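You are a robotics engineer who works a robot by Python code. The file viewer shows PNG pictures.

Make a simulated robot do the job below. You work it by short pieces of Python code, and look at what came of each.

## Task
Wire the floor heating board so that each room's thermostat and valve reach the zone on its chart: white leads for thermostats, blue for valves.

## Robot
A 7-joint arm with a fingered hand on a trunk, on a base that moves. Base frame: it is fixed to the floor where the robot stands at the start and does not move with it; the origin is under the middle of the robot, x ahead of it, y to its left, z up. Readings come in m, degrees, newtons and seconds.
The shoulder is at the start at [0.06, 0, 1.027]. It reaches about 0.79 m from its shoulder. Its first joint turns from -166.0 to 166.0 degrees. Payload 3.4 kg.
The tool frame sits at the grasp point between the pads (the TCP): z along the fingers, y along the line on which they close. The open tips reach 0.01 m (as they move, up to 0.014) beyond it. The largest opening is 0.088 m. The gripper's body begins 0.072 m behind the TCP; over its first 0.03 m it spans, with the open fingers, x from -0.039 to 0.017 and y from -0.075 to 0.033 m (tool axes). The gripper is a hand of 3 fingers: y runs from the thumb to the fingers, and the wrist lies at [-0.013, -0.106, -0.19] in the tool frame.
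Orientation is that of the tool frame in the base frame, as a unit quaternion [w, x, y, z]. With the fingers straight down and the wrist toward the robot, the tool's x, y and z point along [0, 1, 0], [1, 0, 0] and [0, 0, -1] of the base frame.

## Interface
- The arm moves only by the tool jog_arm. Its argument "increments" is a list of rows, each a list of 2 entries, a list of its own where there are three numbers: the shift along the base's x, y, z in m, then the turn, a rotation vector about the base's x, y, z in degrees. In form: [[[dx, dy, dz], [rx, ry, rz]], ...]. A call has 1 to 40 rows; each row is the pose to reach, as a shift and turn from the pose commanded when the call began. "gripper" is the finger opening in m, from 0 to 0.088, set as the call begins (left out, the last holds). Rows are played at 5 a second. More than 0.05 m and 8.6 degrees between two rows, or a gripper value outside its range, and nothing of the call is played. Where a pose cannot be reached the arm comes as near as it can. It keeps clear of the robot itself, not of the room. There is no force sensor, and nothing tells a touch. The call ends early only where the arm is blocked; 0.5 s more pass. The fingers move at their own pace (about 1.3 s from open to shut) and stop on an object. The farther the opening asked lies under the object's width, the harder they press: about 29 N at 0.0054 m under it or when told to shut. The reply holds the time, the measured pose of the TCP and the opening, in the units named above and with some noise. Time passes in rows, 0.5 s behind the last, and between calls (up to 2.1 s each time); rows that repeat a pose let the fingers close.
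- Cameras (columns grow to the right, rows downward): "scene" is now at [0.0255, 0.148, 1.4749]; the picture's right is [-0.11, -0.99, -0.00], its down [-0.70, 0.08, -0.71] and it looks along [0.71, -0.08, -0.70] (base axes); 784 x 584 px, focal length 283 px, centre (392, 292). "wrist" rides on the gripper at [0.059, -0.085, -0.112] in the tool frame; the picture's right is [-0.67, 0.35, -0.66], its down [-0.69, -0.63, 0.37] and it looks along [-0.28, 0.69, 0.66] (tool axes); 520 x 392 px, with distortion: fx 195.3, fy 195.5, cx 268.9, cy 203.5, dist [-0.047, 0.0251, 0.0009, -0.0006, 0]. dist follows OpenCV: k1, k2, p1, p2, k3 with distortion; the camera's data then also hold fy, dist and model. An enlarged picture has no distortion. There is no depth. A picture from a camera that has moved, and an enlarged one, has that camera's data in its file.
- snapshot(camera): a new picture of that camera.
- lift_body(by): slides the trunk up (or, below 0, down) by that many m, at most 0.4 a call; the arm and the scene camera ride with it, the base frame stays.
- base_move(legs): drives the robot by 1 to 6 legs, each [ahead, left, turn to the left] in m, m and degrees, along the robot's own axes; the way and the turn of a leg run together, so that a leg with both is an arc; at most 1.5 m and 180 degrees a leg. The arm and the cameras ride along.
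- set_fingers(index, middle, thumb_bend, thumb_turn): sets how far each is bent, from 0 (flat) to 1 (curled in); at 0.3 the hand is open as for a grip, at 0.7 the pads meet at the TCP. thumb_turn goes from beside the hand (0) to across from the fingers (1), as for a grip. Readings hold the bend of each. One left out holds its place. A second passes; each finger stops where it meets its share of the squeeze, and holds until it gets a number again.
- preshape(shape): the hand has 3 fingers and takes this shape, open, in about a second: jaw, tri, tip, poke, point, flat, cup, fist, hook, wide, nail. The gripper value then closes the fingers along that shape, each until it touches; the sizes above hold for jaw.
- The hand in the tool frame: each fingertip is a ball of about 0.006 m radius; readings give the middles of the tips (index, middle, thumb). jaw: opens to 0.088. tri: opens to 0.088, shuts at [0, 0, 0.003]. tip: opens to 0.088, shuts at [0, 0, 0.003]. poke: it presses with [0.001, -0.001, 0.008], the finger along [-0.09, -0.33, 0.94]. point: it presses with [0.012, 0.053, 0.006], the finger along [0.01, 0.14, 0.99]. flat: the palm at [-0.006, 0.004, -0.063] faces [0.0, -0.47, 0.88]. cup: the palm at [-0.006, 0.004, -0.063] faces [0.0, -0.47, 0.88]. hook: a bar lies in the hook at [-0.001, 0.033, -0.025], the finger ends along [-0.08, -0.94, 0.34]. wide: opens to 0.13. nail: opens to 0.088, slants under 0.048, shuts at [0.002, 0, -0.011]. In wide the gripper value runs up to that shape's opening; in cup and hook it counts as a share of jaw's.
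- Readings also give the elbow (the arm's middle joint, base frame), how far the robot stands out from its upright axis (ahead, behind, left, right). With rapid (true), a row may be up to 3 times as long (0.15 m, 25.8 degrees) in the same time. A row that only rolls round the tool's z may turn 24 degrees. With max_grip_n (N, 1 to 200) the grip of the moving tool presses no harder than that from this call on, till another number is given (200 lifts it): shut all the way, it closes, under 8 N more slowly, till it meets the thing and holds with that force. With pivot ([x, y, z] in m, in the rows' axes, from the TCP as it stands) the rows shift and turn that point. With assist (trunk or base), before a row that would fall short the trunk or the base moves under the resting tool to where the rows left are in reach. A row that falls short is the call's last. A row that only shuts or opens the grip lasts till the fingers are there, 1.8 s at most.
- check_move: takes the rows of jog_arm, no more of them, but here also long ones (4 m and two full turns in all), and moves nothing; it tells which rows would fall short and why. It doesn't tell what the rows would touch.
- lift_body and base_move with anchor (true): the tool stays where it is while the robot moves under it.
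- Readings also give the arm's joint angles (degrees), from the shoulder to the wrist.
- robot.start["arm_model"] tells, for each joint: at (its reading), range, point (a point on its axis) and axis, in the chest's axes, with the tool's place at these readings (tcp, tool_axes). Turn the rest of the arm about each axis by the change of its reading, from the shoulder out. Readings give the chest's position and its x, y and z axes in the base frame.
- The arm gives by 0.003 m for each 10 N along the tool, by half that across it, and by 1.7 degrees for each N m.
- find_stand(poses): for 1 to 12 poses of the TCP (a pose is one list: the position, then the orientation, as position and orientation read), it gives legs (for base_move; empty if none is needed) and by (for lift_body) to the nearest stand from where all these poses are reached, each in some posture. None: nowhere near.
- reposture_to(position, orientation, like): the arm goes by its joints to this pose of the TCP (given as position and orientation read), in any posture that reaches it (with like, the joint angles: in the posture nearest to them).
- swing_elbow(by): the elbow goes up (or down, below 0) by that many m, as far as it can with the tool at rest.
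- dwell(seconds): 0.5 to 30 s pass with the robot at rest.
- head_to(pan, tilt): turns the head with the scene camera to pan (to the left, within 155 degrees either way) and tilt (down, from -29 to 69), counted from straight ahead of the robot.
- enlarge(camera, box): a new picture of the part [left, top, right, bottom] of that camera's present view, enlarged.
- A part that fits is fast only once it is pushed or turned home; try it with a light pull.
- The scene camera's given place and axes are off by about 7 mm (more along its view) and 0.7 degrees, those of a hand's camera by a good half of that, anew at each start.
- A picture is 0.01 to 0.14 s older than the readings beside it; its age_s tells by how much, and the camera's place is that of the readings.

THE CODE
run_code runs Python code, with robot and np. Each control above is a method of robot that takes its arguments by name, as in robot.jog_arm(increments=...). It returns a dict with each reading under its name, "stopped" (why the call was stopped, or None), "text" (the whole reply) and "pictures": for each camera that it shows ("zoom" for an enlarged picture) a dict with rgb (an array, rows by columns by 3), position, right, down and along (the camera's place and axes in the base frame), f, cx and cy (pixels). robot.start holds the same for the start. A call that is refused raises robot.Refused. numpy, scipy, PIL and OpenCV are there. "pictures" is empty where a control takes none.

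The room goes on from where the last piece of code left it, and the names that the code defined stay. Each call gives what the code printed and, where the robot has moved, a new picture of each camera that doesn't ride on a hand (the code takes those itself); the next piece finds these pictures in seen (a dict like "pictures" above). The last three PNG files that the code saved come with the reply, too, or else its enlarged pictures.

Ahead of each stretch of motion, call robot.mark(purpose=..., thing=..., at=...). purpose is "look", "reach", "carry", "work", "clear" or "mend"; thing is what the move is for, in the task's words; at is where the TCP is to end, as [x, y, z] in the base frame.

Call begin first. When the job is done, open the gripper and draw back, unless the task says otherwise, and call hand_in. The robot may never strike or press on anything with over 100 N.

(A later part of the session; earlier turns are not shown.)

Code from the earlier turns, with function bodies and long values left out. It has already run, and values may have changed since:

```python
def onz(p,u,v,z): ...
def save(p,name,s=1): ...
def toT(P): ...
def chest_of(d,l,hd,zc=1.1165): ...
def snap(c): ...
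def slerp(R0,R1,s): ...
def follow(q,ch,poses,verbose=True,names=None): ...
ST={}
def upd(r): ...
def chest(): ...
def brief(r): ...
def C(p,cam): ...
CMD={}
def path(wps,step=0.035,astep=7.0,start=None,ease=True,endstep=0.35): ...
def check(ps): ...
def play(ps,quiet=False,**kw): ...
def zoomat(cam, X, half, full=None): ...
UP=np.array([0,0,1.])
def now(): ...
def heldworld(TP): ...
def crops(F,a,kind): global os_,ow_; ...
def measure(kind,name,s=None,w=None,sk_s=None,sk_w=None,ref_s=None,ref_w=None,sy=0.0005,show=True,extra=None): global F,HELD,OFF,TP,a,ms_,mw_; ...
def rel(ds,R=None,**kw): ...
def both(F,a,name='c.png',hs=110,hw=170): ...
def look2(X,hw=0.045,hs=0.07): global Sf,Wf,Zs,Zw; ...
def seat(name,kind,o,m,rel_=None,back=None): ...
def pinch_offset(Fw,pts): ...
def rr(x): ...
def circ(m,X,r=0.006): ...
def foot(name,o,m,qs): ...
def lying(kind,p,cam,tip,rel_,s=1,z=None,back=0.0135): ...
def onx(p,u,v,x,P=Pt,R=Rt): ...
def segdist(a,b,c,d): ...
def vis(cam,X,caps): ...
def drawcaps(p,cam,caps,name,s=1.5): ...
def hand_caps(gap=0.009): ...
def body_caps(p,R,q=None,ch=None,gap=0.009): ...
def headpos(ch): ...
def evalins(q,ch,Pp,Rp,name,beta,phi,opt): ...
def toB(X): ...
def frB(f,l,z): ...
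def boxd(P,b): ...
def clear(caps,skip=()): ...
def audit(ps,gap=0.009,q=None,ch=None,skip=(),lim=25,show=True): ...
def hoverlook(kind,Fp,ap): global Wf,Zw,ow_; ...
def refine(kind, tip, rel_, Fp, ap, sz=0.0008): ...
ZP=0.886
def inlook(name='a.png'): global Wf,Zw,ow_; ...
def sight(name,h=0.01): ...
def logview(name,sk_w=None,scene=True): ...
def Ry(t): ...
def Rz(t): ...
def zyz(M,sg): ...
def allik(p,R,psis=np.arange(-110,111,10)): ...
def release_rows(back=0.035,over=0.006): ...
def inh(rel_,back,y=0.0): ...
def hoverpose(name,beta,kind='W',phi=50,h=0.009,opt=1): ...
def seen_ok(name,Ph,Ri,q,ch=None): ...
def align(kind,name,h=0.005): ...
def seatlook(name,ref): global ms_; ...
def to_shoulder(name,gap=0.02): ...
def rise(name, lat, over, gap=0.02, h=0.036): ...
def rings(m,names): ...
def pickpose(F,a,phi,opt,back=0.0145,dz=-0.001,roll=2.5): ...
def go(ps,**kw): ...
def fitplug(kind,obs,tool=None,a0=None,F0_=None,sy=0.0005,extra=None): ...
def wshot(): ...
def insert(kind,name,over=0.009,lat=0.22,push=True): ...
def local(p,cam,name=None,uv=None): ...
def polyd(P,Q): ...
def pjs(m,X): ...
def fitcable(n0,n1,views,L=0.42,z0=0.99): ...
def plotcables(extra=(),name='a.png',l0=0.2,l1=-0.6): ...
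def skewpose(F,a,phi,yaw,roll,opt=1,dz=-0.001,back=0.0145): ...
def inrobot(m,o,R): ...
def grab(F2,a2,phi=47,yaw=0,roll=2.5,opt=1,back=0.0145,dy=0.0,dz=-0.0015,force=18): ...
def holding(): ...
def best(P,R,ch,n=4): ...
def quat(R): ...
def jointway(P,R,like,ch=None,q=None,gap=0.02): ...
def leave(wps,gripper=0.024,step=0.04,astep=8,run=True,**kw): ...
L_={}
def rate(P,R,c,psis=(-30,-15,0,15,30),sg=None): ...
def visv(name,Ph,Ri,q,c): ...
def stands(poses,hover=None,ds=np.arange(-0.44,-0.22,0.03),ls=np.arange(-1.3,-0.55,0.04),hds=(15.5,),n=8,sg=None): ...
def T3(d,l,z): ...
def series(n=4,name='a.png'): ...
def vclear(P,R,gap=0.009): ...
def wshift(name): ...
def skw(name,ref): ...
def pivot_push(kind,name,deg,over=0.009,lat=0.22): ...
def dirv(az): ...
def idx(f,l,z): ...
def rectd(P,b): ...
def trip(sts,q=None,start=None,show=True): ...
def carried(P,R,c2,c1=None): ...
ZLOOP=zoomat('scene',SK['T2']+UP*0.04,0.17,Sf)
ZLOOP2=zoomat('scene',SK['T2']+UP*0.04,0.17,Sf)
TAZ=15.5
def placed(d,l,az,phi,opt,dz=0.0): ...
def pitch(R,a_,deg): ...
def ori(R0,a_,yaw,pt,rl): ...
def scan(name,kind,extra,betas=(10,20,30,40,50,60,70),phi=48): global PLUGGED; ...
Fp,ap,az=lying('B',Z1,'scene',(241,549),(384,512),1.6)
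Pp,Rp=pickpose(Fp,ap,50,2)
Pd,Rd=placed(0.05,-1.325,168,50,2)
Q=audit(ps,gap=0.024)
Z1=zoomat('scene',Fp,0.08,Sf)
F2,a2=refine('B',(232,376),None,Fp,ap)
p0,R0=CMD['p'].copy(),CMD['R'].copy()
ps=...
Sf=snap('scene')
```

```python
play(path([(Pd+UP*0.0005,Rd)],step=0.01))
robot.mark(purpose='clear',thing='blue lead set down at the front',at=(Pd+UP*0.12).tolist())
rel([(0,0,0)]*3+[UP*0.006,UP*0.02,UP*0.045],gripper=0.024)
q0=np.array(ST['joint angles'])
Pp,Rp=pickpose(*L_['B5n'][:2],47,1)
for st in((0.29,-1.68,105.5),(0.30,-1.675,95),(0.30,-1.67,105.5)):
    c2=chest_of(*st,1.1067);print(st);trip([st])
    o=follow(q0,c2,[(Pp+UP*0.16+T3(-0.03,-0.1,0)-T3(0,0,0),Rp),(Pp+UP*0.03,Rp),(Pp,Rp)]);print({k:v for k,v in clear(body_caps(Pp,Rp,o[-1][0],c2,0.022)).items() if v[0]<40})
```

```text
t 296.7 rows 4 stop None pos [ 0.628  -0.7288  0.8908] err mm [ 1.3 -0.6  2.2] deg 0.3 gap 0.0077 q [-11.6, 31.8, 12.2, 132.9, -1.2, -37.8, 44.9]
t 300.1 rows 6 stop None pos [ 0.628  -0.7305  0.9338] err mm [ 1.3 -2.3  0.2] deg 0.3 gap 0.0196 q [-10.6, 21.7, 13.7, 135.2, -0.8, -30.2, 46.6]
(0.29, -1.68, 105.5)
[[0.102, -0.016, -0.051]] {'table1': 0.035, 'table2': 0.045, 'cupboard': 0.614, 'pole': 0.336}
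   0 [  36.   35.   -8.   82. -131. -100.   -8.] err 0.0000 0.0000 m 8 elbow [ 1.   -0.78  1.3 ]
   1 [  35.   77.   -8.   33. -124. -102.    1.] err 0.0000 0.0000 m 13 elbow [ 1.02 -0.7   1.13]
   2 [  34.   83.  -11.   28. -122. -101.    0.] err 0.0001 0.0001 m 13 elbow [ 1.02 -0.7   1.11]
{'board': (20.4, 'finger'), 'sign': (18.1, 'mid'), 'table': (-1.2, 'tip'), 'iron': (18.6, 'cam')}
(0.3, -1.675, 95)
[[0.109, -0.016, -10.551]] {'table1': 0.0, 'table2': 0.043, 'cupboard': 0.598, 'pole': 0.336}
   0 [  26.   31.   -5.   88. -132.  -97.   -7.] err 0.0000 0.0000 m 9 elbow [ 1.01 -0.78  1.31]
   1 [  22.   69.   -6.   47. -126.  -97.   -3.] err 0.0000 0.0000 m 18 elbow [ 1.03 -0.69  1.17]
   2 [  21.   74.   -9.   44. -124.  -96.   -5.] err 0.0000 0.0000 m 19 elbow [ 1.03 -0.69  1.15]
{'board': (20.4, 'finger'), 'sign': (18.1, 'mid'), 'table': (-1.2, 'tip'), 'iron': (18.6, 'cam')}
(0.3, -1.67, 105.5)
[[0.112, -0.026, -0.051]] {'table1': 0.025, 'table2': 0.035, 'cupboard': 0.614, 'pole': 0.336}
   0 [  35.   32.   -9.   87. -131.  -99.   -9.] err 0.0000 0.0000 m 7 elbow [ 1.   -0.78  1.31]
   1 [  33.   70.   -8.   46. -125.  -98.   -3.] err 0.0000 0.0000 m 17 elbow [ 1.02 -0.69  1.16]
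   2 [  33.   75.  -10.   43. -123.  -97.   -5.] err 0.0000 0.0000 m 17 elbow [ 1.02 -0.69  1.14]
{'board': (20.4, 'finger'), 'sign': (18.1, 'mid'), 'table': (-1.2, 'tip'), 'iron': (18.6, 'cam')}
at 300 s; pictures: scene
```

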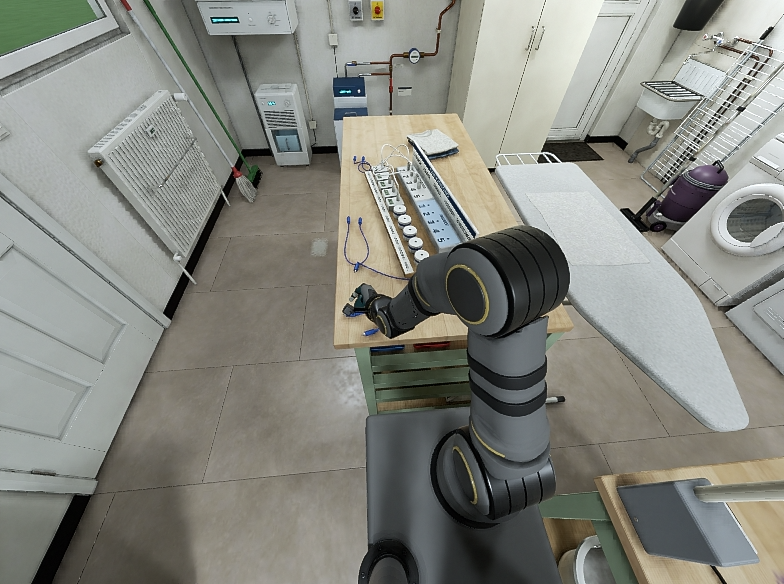

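```python
st=(0.298,-1.674,105.5);c2=chest_of(*st,1.1067)
Pt,Rt=carried(Pp+UP*0.19+T3(0.04,-0.04,0)-T3(0,0,0),Rp,c2)
robot.mark(purpose='reach',thing='second blue lead lying through the white one',at=(Pp+UP*0.03).tolist())
ps=path([(T3(0.2,-1.25,1.05),slerp(CMD['R'],Rt,0.4)),(Pt,Rt)],step=0.04,astep=8);audit(ps,gap=0.024);go(ps)
r=upd(robot.base_move(legs=trip([st])));brief(r);print(toT(chest()[0]));now()
Sf=snap('scene');save(zoomat('scene',T3(0.3,-1.27,0.9),0.36,Sf),'c.png',1.6);Z1=zoomat('scene',T3(0.52,-1.2,0.886),0.17,Sf);save(Z1,'a.png',1.6)
```

```text
rows 20 end q [  42.   58.   -3.   38. -129. -114.    9.] err 0.0000 margin 1 max dq 16 min|q6| 29 {}
t 305.3 rows 20 stop None pos [ 1.0341 -0.5612  1.0807] err mm [ 1.5 -1.   2.6] deg 0.3 gap 0.0196 q [42.3, 56.8, -1.3, 39.2, -129.8, -113.4, 9.4]
[[0.107, -0.024, -0.051]] {'table1': 0.029, 'table2': 0.037, 'cupboard': 0.614, 'pole': 0.305}
t 306.7 stop None pos [1.0288, -0.4533, 1.0799] gap 0.0196 q [42.3, 56.8, -1.3, 39.2, -129.8, -113.4, 9.4] chest [0.9579, -1.0, 1.1071] hd 105.5
[ 0.2983 -1.6762]
at 307 s; pictures: scene, c.png, a.png
```

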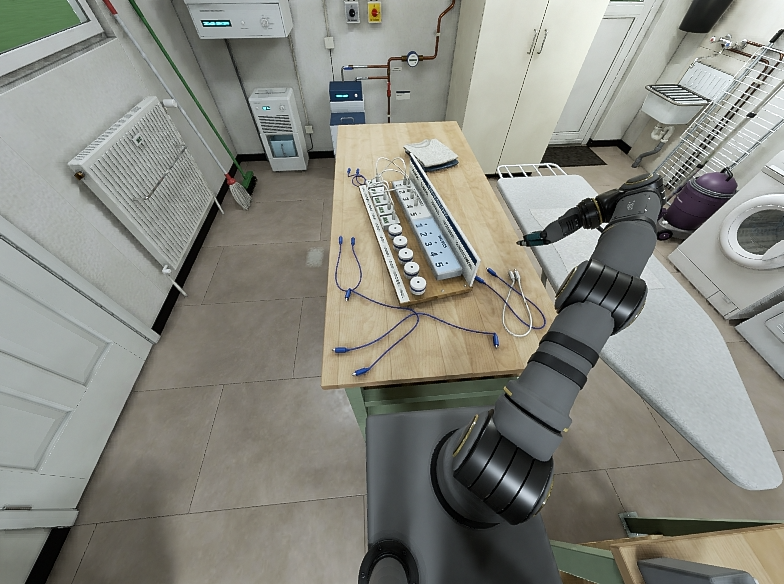

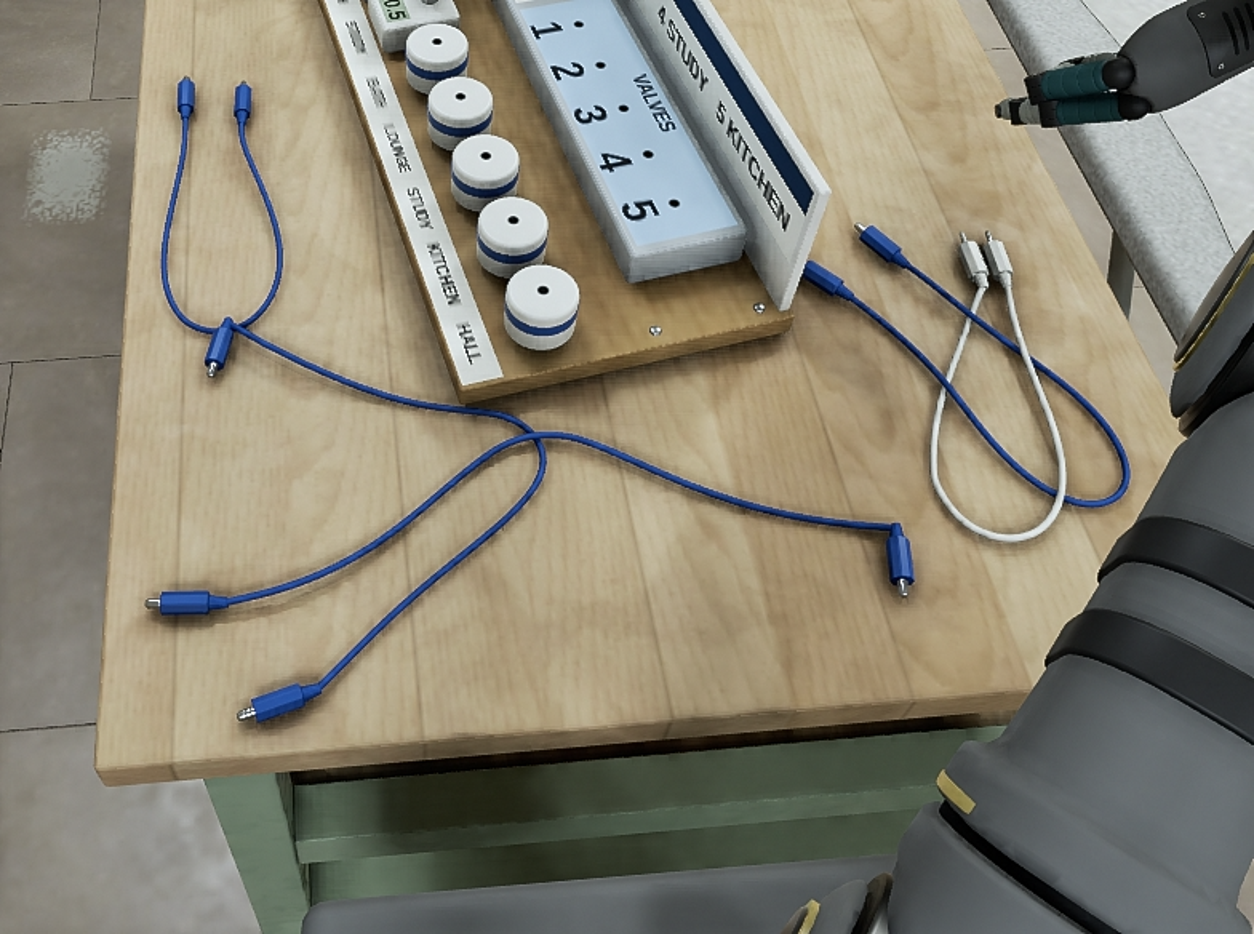

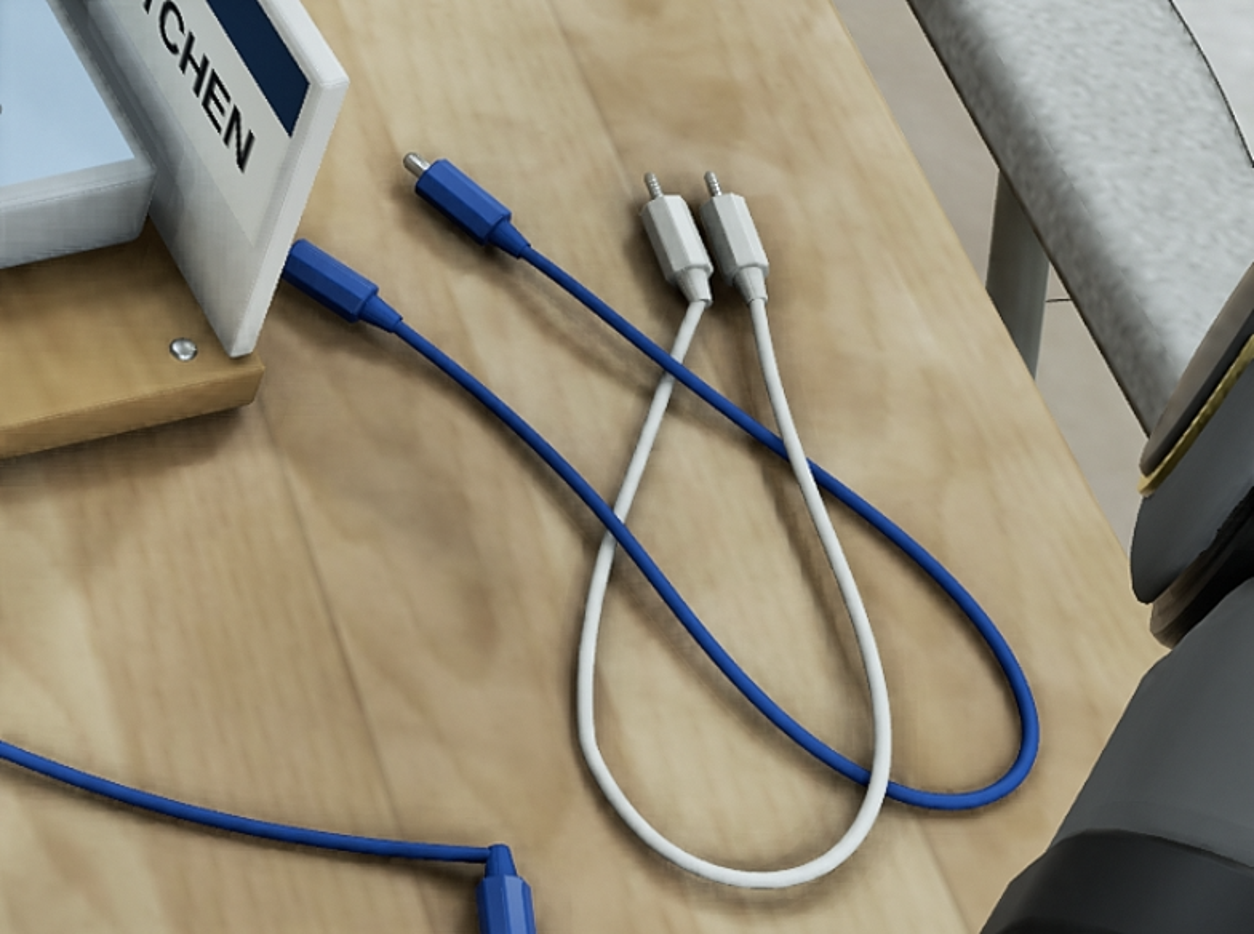

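```python
ms=C(Z1,'scene');Rl=onz(ms,399/1.6,324/1.6,ZP);Fc=onz(ms,296/1.6,259/1.6,ZP);ap=(Fc-Rl)/np.linalg.norm(Fc-Rl);print(np.linalg.norm(Fc-Rl),np.degrees(np.arctan2(ap[1],ap[0])))
Fp=Rl+0.036*ap;print(toT(Fp));Pp,Rp=pickpose(Fp,ap,47,1)
print({k:v for k,v in clear(body_caps(Pp,Rp,gap=0.024)).items() if v[0]<40})
ps=path([(Pp+UP*0.09+T3(0.012,-0.015,0)-T3(0,0,0),Rp),(Pp+UP*0.03,Rp)],step=0.03);audit(ps,gap=0.024);print(check(ps+[(Pp,Rp)]))
go(ps,gripper=0.025);print(ST['fingertips']);hoverlook('B',Fp,ap)
```

```text
0.03441986502995134 146.71366133592934
[ 0.4486 -1.1178]
{'board': (9.4, 'finger'), 'sign': (6.9, 'mid'), 'table': (-1.3, 'tip'), 'iron': (23.8, 'cam')}
rows 8 end q [  32.   81.  -13.   26. -122. -109.   -1.] err 0.0001 margin 2 max dq 5 min|q6| 109 {'board': (20.3, 'tip', 7), 'sign': (6.9, 'mid', 7)}
every row is in reach
fingertips at the last pose, as now bent (base frame): [[0.956, -0.445, 0.886], [0.989, -0.44, 0.922], [0.977, -0.415, 0.885]]
t 308.8 rows 8 stop None pos [ 0.9667 -0.4312  0.9166] err mm [-0.  -0.6 -0.8] deg 0.1 gap 0.0196 q [34.0, 81.0, -2.8, 25.3, -131.8, -107.9, 0.0]
[[0.0001, 0.0179, 0.0044], [-0.0085, -0.0036, -0.0398], [-0.0001, -0.0193, 0.0032]]
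at 309 s; pictures: scene, a.png
```

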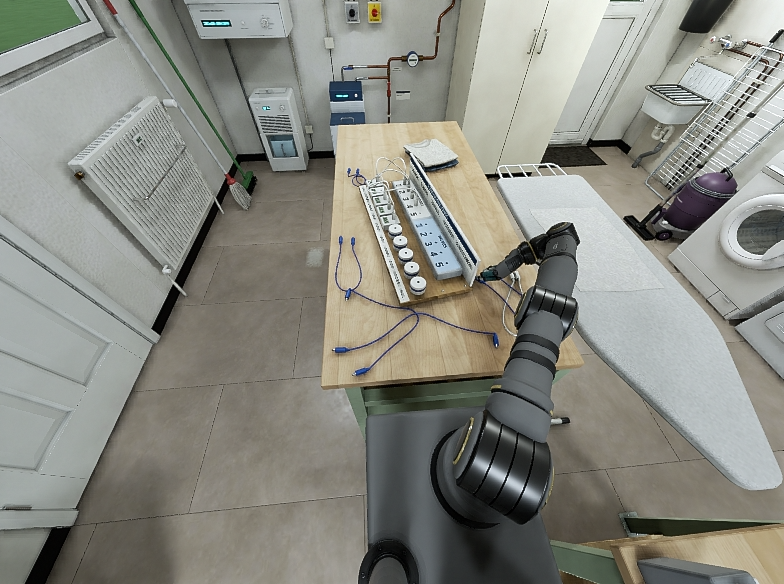

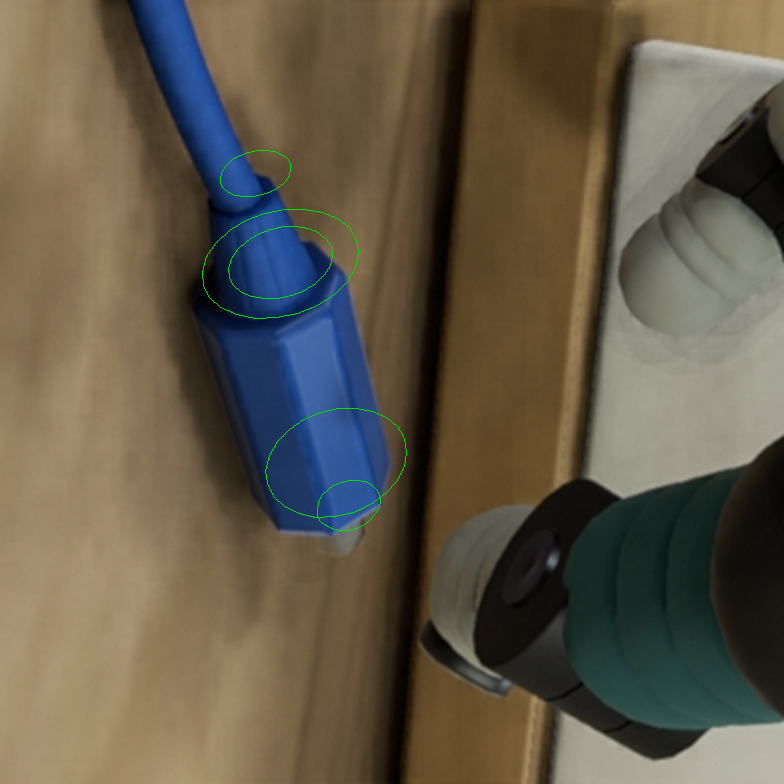

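```python
F2,a2=refine('B',(338,526),(244,196),Fp,ap)
P_,R_=skewpose(F2,a2,47,-3,2.5,1,-0.002,0.0155);print({k:v for k,v in clear(body_caps(P_,R_,gap=0.024)).items() if v[0]<40});print(check([(P_,R_)]))
grab(F2,a2,yaw=-3,back=0.0155,dz=-0.002,force=15);print(holding())
```

```text
shift mm [ 0.1816  2.0789 -0.3562] daz -0.1 res [ 0.3 -0.1 -0.1 -0.1  0.2  1.7 -0.4 -0.1]
{'board': (9.8, 'finger'), 'sign': (7.5, 'mid'), 'table': (-2.6, 'tip'), 'iron': (24.6, 'cam')}
every row is in reach
fingertips at the last pose, as now bent (base frame): [[0.956, -0.443, 0.884], [0.989, -0.439, 0.921], [0.979, -0.414, 0.883]]
t 310.2 rows 4 stop None pos [ 0.9692 -0.4294  0.8886] err mm [ 1.5 -0.2  2.6] deg 0.3 gap 0.0221 q [34.4, 82.2, -3.4, 28.6, -130.6, -103.0, -1.7]
t 311.7 rows 3 stop None pos [ 0.9678 -0.429   0.8902] err mm [0.1 0.2 4.2] deg 0.3 gap 0.0078 q [34.3, 82.2, -3.3, 28.5, -130.6, -103.2, -1.5]
[[0.0013, 0.0074, 0.0031], [-0.0088, -0.003, -0.0424], [-0.0015, -0.0119, 0.0021]]
tips apart 0.0193 [0.0013 0.0074 0.0031] [-0.0015 -0.0119  0.0021]
True
at 312 s; pictures: scene, a.png
```

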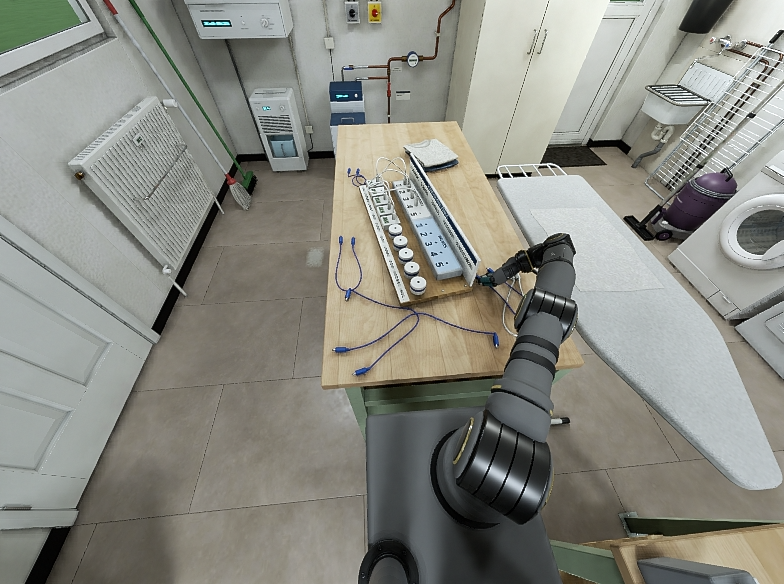

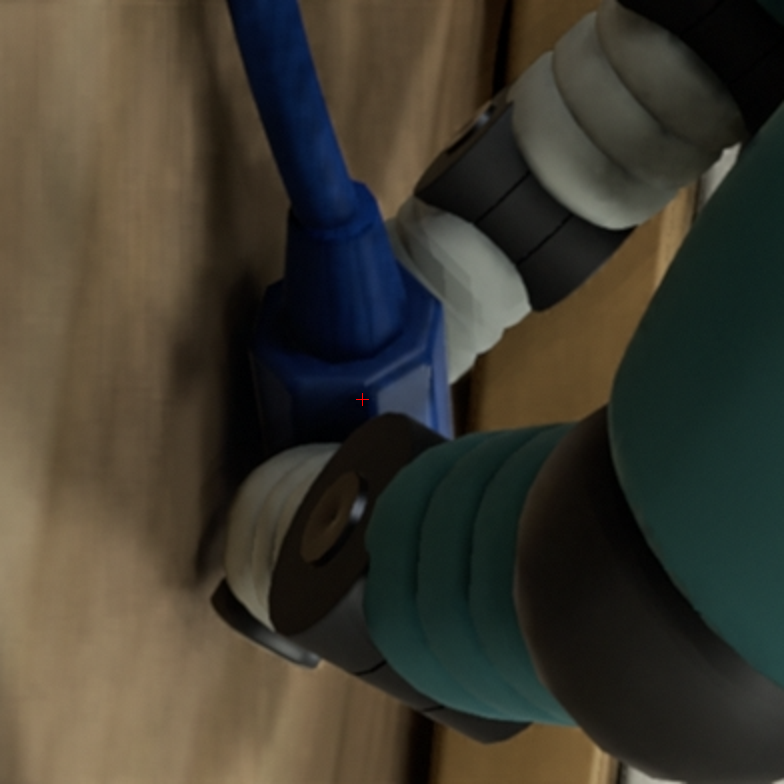

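```python
p0,R0=CMD['p'].copy(),CMD['R'].copy();Pd,Rd=placed(0.06,-1.235,122,47,1);ad=dirv(122+TAZ)
Rm=pitch(Rd,ad,12)
wps=[(p0+UP*0.02-0.012*a2,R0),(T3(0.465,-1.22,0.935),Rd),(T3(0.37,-1.27,0.96),Rd),(T3(0.28,-1.32,1.04),Rd),(T3(0.28,-1.37,1.16),Rm)]
w2=[(T3(0.17,-1.30,1.05),Rd),(Pd+UP*0.04,Rd),(Pd,Rd)]
ps=path(wps+w2,step=0.03,astep=7);Q=audit(ps);print(check(ps));print(np.round(Q[::4]))
```

```text
rows 31 end q [ -8.  37.   5. 118. -89. -48. -24.] err 0.0000 margin 10 max dq 16 min|q6| 48 {'board': (21.7, 'finger', 0), 'sign': (12.2, 'mid', 0), 'table': (0.1, 'tip', 30), 'iron': (21.6, 'cam', 0)}
every row is in reach
fingertips at the last pose, as now bent (base frame): [[0.607, -0.645, 0.888], [0.633, -0.653, 0.927], [0.618, -0.629, 0.89]]
[[  34.   79.   -7.   32. -128. -104.   -3.]
 [  31.   47.  -16.   87. -127.  -94.  -22.]
 [  20.   25.  -18.  117. -126.  -83.  -23.]
 [  13.   -2.  -17.  133. -128.  -82.  -10.]
 [  15.  -23.  -21.  134. -129.  -95.   -2.]
 [   6.  -12.   -9.  136. -121.  -75.    0.]
 [  -2.    8.    1.  130. -107.  -58.   -5.]
 [  -8.   30.    5.  120.  -93.  -48.  -17.]]
at 312 s; pictures: scene
```

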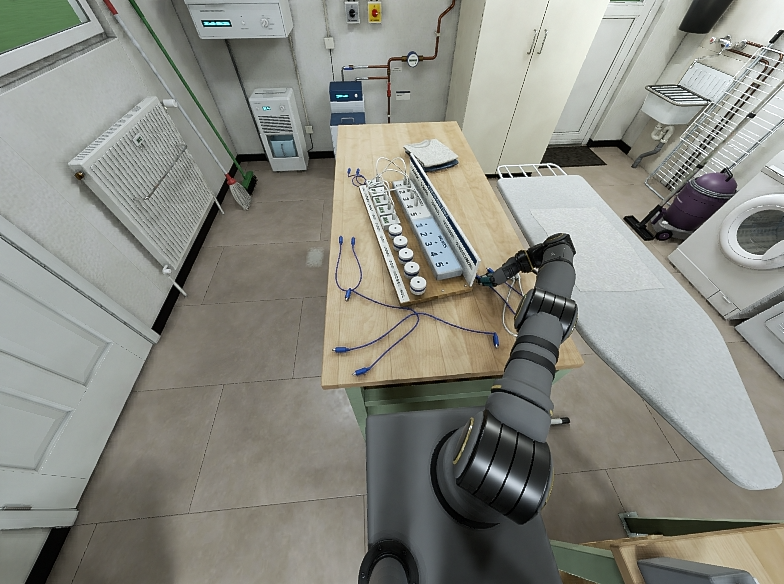

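```python
robot.mark(purpose='carry',thing='second blue lead to the front of the table',at=Pd.tolist())
wps=[(p0+UP*0.02-0.012*a2,R0),(T3(0.462,-1.215,0.93),Rd),(T3(0.37,-1.255,0.945),Rd),(T3(0.245,-1.29,0.97),Rd),(T3(0.265,-1.365,1.15),Rm)]
ps=path(wps,step=0.028,astep=7);audit(ps);go(ps);print(holding())
Sf=snap('scene');save(zoomat('scene',T3(0.38,-1.27,0.92),0.33,Sf),'c.png',1.6);save(snap('wrist'),'b.png',2)
```

```text
rows 21 end q [  13.  -23.  -21.  136. -128.  -91.   -3.] err 0.0001 margin 6 max dq 16 min|q6| 71 {'board': (21.3, 'finger', 0), 'sign': (12.0, 'mid', 0), 'table': (11.2, 'tip', 0), 'iron': (21.5, 'cam', 0)}
t 317.4 rows 21 stop None pos [ 0.8445 -0.7085  1.1509] err mm [2.1 0.6 0.9] deg 0.2 gap 0.0061 q [33.9, -21.4, -2.8, 135.8, -123.6, -97.4, -6.7]
tips apart 0.0207 [0.0013 0.0074 0.0031] [ 0.0003 -0.0133  0.0028]
True
at 319 s; pictures: scene, c.png, b.png
```

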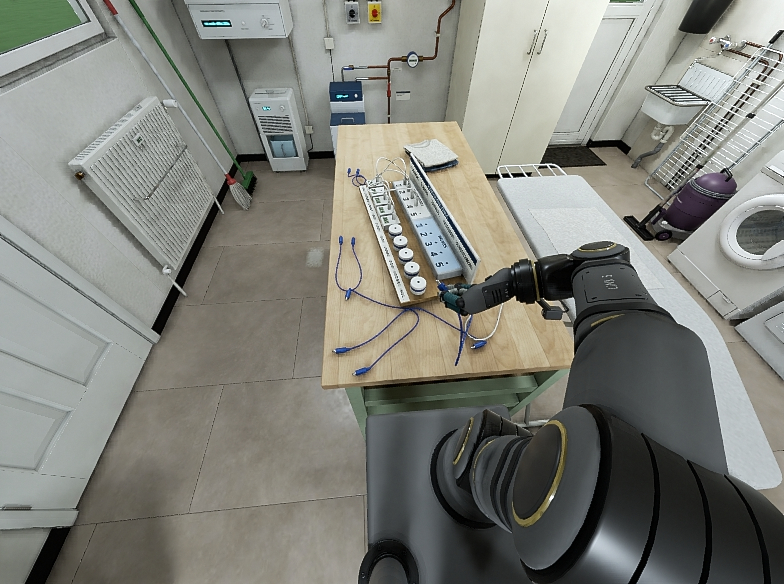

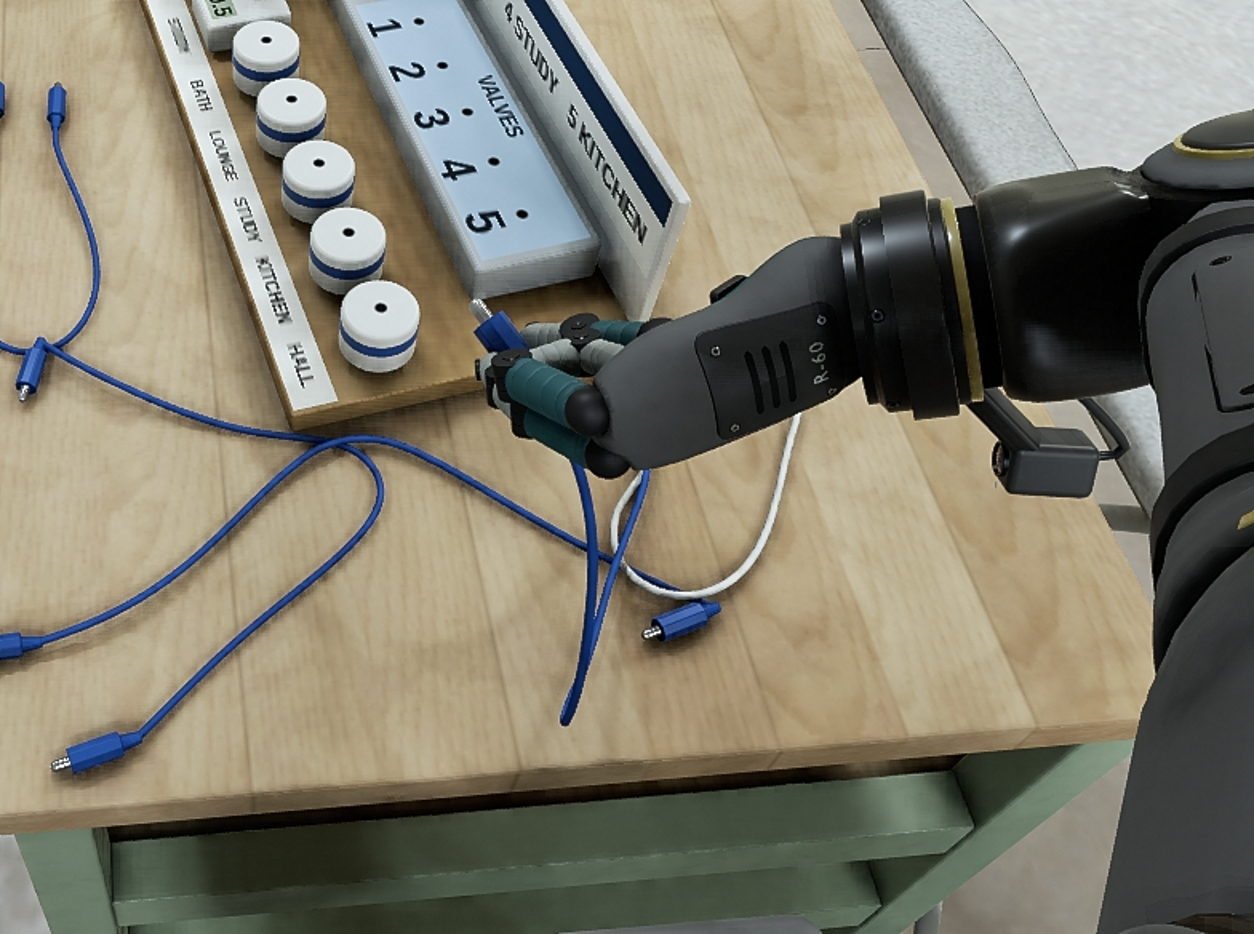

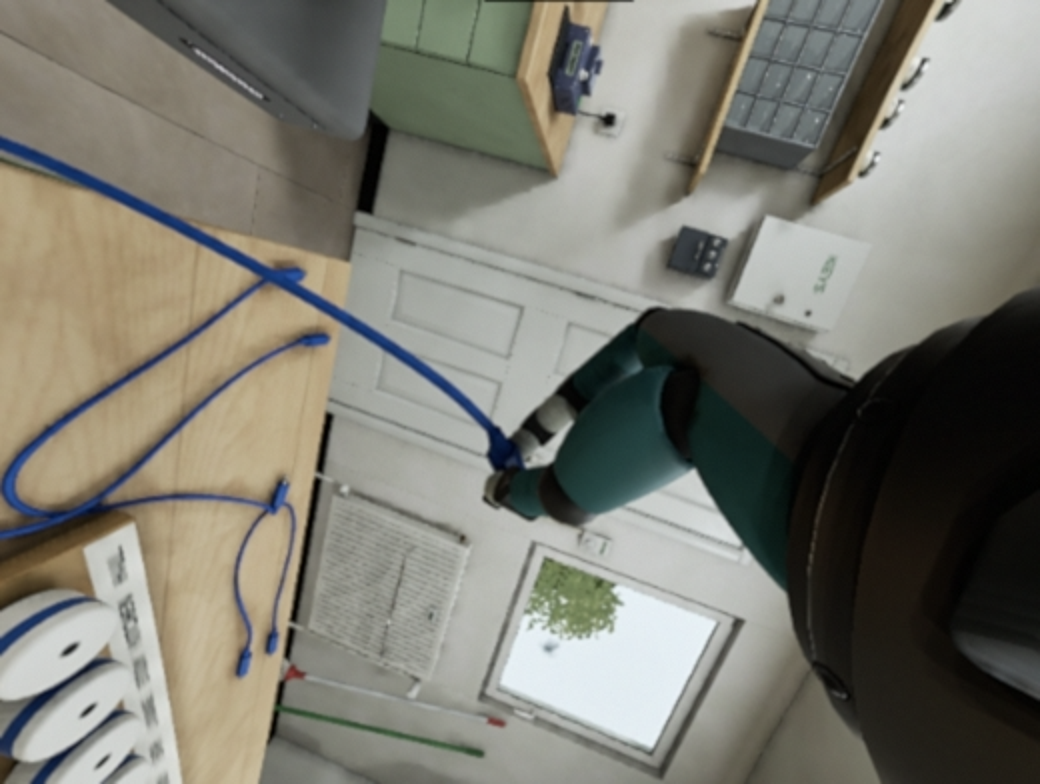

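```python
ps=path([(T3(0.17,-1.31,1.05),Rd),(Pd+UP*0.045,Rd),(Pd+UP*0.012,Rd)],step=0.03,astep=7);audit(ps);go(ps);print(holding());inlook('b.png')
Sf=snap('scene');save(zoomat('scene',T3(0.33,-1.27,0.9),0.36,Sf),'c.png',1.6)
```

```text
rows 14 end q [  5.  36.  19. 119. -96. -41. -21.] err 0.0000 margin 8 max dq 6 min|q6| 41 {'table': (12.1, 'tip', 13)}
t 324.6 rows 14 stop None pos [ 0.6116 -0.6392  0.9035] err mm [0.1 0.8 3.1] deg 0.3 gap 0.0069 q [10.6, 36.9, 25.4, 118.9, -98.1, -38.4, -21.1]
tips apart 0.0202 [0.0013 0.0074 0.0031] [-0.0001 -0.0128  0.0026]
True
at 325 s; pictures: scene, b.png, c.png
```

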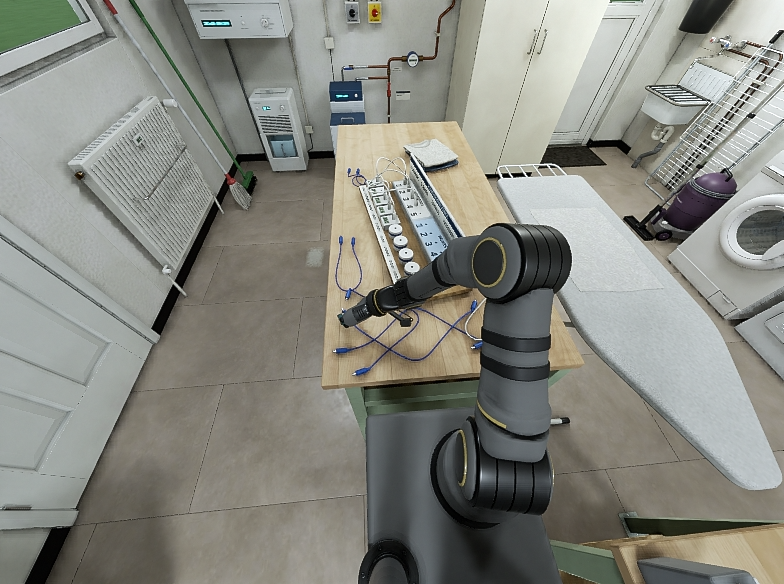

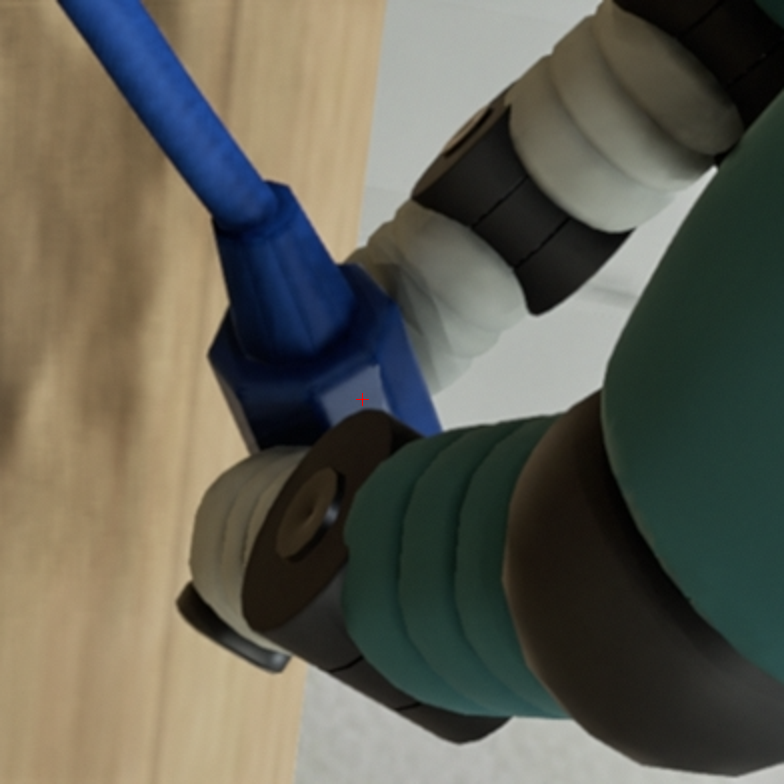

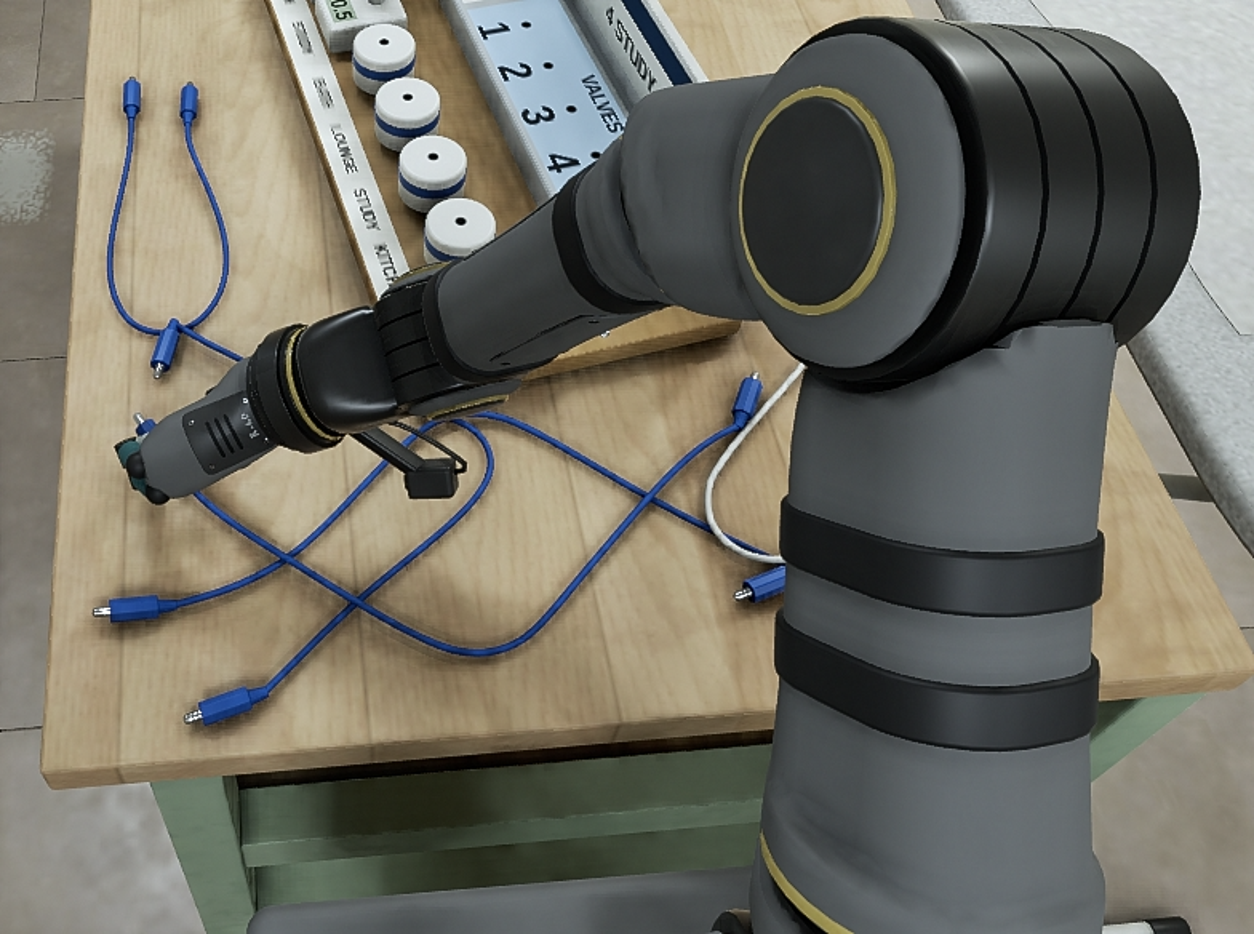

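```python
play(path([(Pd+UP*0.0025,Rd)],step=0.008))
robot.mark(purpose='clear',thing='second blue lead set down at the front',at=(Pd+UP*0.06).tolist())
rel([(0,0,0),UP*0.003,UP*0.012,UP*0.035],gripper=0.025)
Pw,Rw=placed(0.53,-1.15,85,47,1)
robot.mark(purpose='reach',thing='white lead for the KITCHEN thermostat',at=(Pw+UP*0.19).tolist())
ps=path([(T3(0.2,-1.24,1.04),slerp(Rd,Rw,0.3)),(Pw+UP*0.19+T3(0.02,0,0)-T3(0,0,0),Rw)],step=0.04,astep=8);audit(ps,gap=0.024);go(ps)
Sf=snap('scene');save(zoomat('scene',T3(0.3,-1.27,0.9),0.36,Sf),'c.png',1.6);Z1=zoomat('scene',T3(0.48,-1.23,0.886),0.17,Sf);save(Z1,'a.png',1.6)
```

```text
t 325.7 rows 3 stop None pos [ 0.6121 -0.6405  0.8934] err mm [ 0.6 -0.5  2.5] deg 0.3 gap 0.0071 q [10.6, 38.6, 25.2, 118.7, -97.3, -38.0, -23.0]
t 328.2 rows 4 stop None pos [ 0.6131 -0.6411  0.9285] err mm [ 1.6 -1.1  2.6] deg 0.3 gap 0.0242 q [10.6, 31.3, 25.4, 120.4, -100.0, -40.1, -15.7]
rows 16 end q [  40.   37.  -11.   73. -116.  -83.   16.] err 0.0000 margin 19 max dq 8 min|q6| 42 {}
t 332.5 rows 16 stop None pos [ 1.0602 -0.4285  1.0819] err mm [ 0.4 -1.2  3.5] deg 0.2 gap 0.0242 q [44.9, 36.3, -2.6, 73.6, -120.8, -80.1, 17.4]
at 333 s; pictures: scene, c.png, a.png
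```

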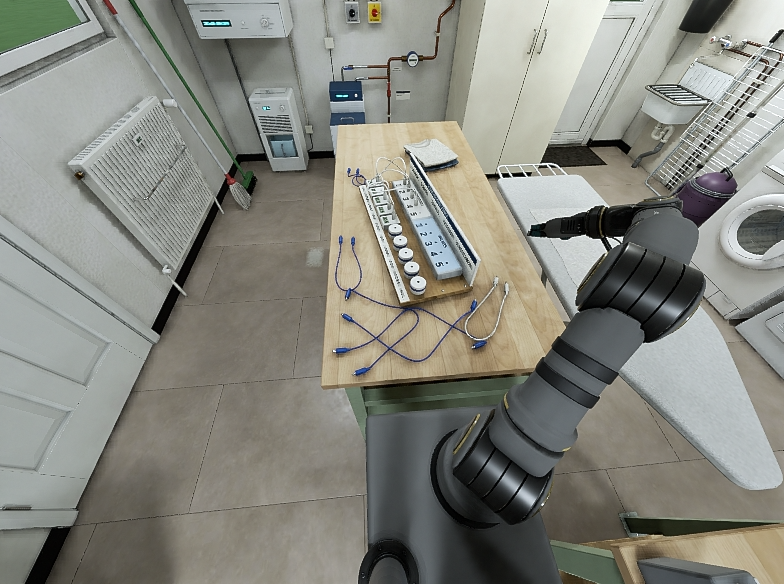

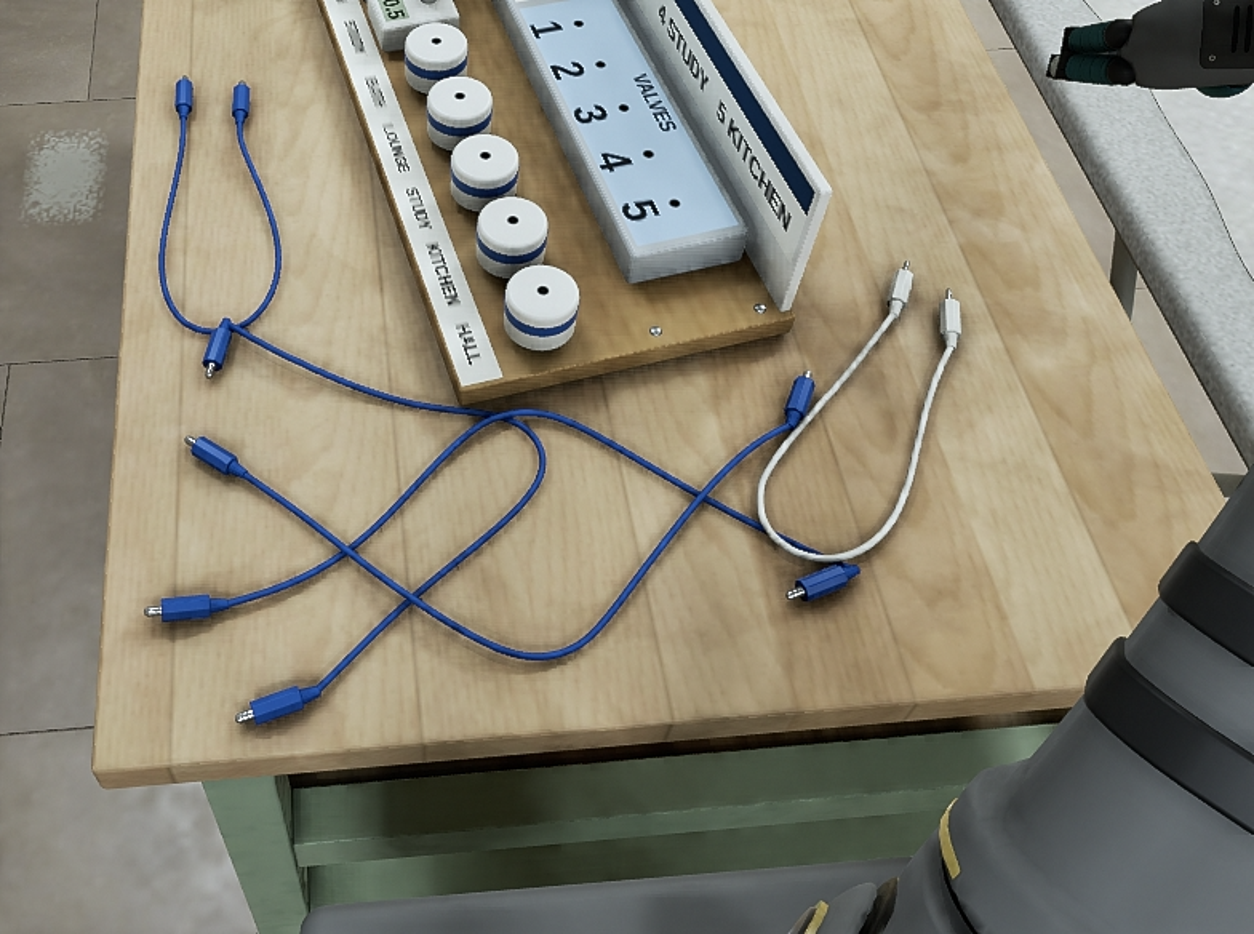

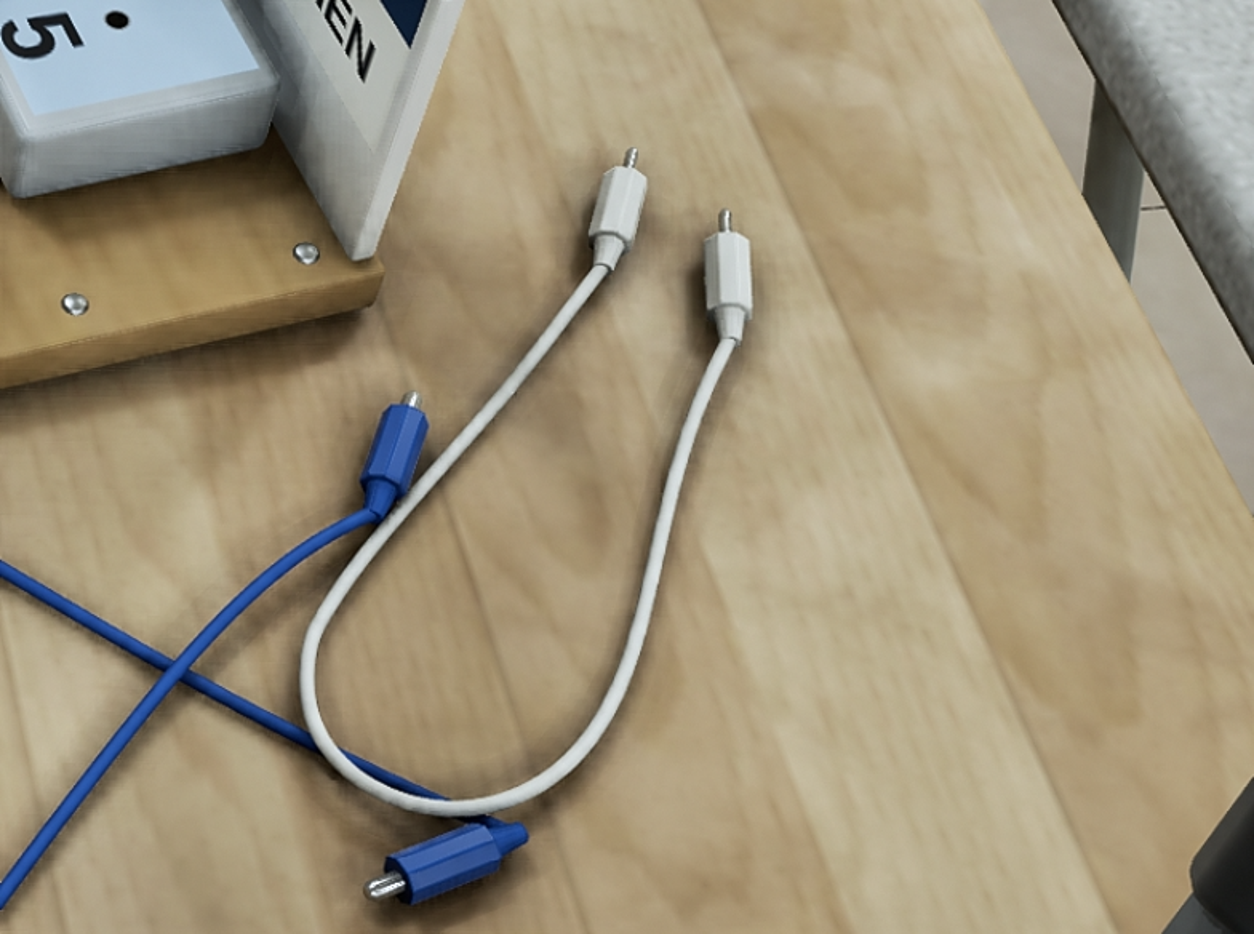

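```python
Fp,ap,az=lying('W',Z1,'scene',(632,154),(604,266),1.6)
Zb_=zoomat('scene',T3(0.15,-1.28,0.886),0.17,Sf);save(Zb_,'b.png',1.6)
m1=C(ZLOOP,'scene');m2=C(ZLOOP2,'scene');A_=lambda x,s=1:np.array(x,float)/s
fitcable('ZT2','T4',[(m1,A_([(467,125),(455,103),(425,105),(385,150),(340,205),(305,270),(288,335),(295,390),(330,420),(375,418),(410,385),(440,330),(465,270),(495,228),(535,197),(570,188),(610,195),(640,220),(660,245)])),(m2,A_([(877,348),(860,300),(810,268),(750,262),(680,272),(590,305),(520,365),(465,425),(430,485),(425,530),(450,556),(490,555),(540,520),(590,480),(640,440),(690,405),(740,400),(800,415),(840,460),(862,520),(873,585)],1.5))])
fitcable('ZT4','T5',[(m1,A_([(665,90),(656,62),(648,100),(643,160),(637,215),(622,270),(590,322),(555,348),(520,355),(490,340),(476,305),(490,265),(530,230),(580,210),(640,200),(700,192),(760,187),(783,190)])),(m2,A_([(1102,448),(1095,395),(1060,378),(1010,385),(950,412),(870,462),(790,515),(710,552),(640,567),(590,560),(562,525),(585,480),(640,450),(710,438),(780,452),(850,480),(930,525),(1000,570),(1020,600),(1025,655)],1.5))])
fitcable('ZT1','T3',[(m1,A_([(372,145),(350,115),(310,97),(260,96),(200,115),(150,155),(120,210),(116,270),(135,325),(170,360),(210,362),(250,345),(300,312),(370,272),(430,248),(480,242),(515,250),(530,270)])),(m2,A_([(768,300),(755,230),(715,175),(650,138),(590,140),(520,180),(470,240),(435,305),(413,380),(418,425),(440,435),(490,418),(540,395),(600,388),(660,405),(700,440),(720,480),(726,515)],1.5))])
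Ph,Ri=hoverpose('T2',30,'W',48);plotcables(body_caps(Ph,Ri)[:12],l0=0.2,l1=-0.35)
for b in(20,30):
    print('beta',b);stands([],('T2','W',(b,)),ds=np.arange(-0.48,-0.3,0.04),ls=np.arange(-0.6,-0.25,0.05),n=6,sg=-1)
```

```text
len 0.0462 (model 0.0483) az 78.3 face [ 1.0154 -0.4164  0.886 ] table [ 0.5101 -1.1293]
ZT2 T4 len 0.425 cost 66
[[-0.    -0.014 -0.043 -0.067 -0.085 -0.109 -0.134 -0.139 -0.12  -0.103 -0.09  -0.089]
 [-0.046 -0.039 -0.019  0.007  0.03   0.044  0.03   0.    -0.025 -0.047 -0.076 -0.109]
 [ 0.965  0.993  1.002  0.992  0.971  0.946  0.934  0.941  0.962  0.985  0.997  0.986]]
ZT4 T5 len 0.431 cost 86
[[-0.    -0.016 -0.051 -0.088 -0.122 -0.152 -0.152 -0.123 -0.099 -0.103 -0.108 -0.101]
 [-0.138 -0.137 -0.131 -0.121 -0.109 -0.084 -0.052 -0.045 -0.072 -0.107 -0.146 -0.175]
 [ 0.965  0.994  1.001  0.994  0.985  0.976  0.975  0.981  0.989  0.995  0.999  0.986]]
ZT1 T3 len 0.421 cost 49
[[ 0.     0.001 -0.001 -0.007 -0.016 -0.036 -0.064 -0.081 -0.085 -0.092 -0.093 -0.093]
 [ 0.     0.013  0.045  0.08   0.106  0.118  0.108  0.08   0.048  0.019 -0.014 -0.049]
 [ 0.965  0.995  1.005  0.994  0.971  0.944  0.925  0.927  0.945  0.965  0.981  0.98 ]]
beta 20
Traceback (most recent call last):
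  File "code211", line 10, in <module>
    print('beta',b);stands([],('T2','W',(b,)),ds=np.arange(-0.48,-0.3,0.04),ls=np.arange(-0.6,-0.25,0.05),n=6,sg=-1)
                    ~~~~~~^^^^^^^^^^^^^^^^^^^^^^^^^^^^^^^^^^^^^^^^^^^^^^^^^^^^^^^^^^^^^^^^^^^^^^^^^^^^^^^^^^^^^^^^^^
  File "code139", line 26, in stands
    if min(x[0] for x in r)<5: continue
       ~~~^^^^^^^^^^^^^^^^^
ValueError: min() iterable argument is empty
at 333 s; pictures: b.png, a.png
```

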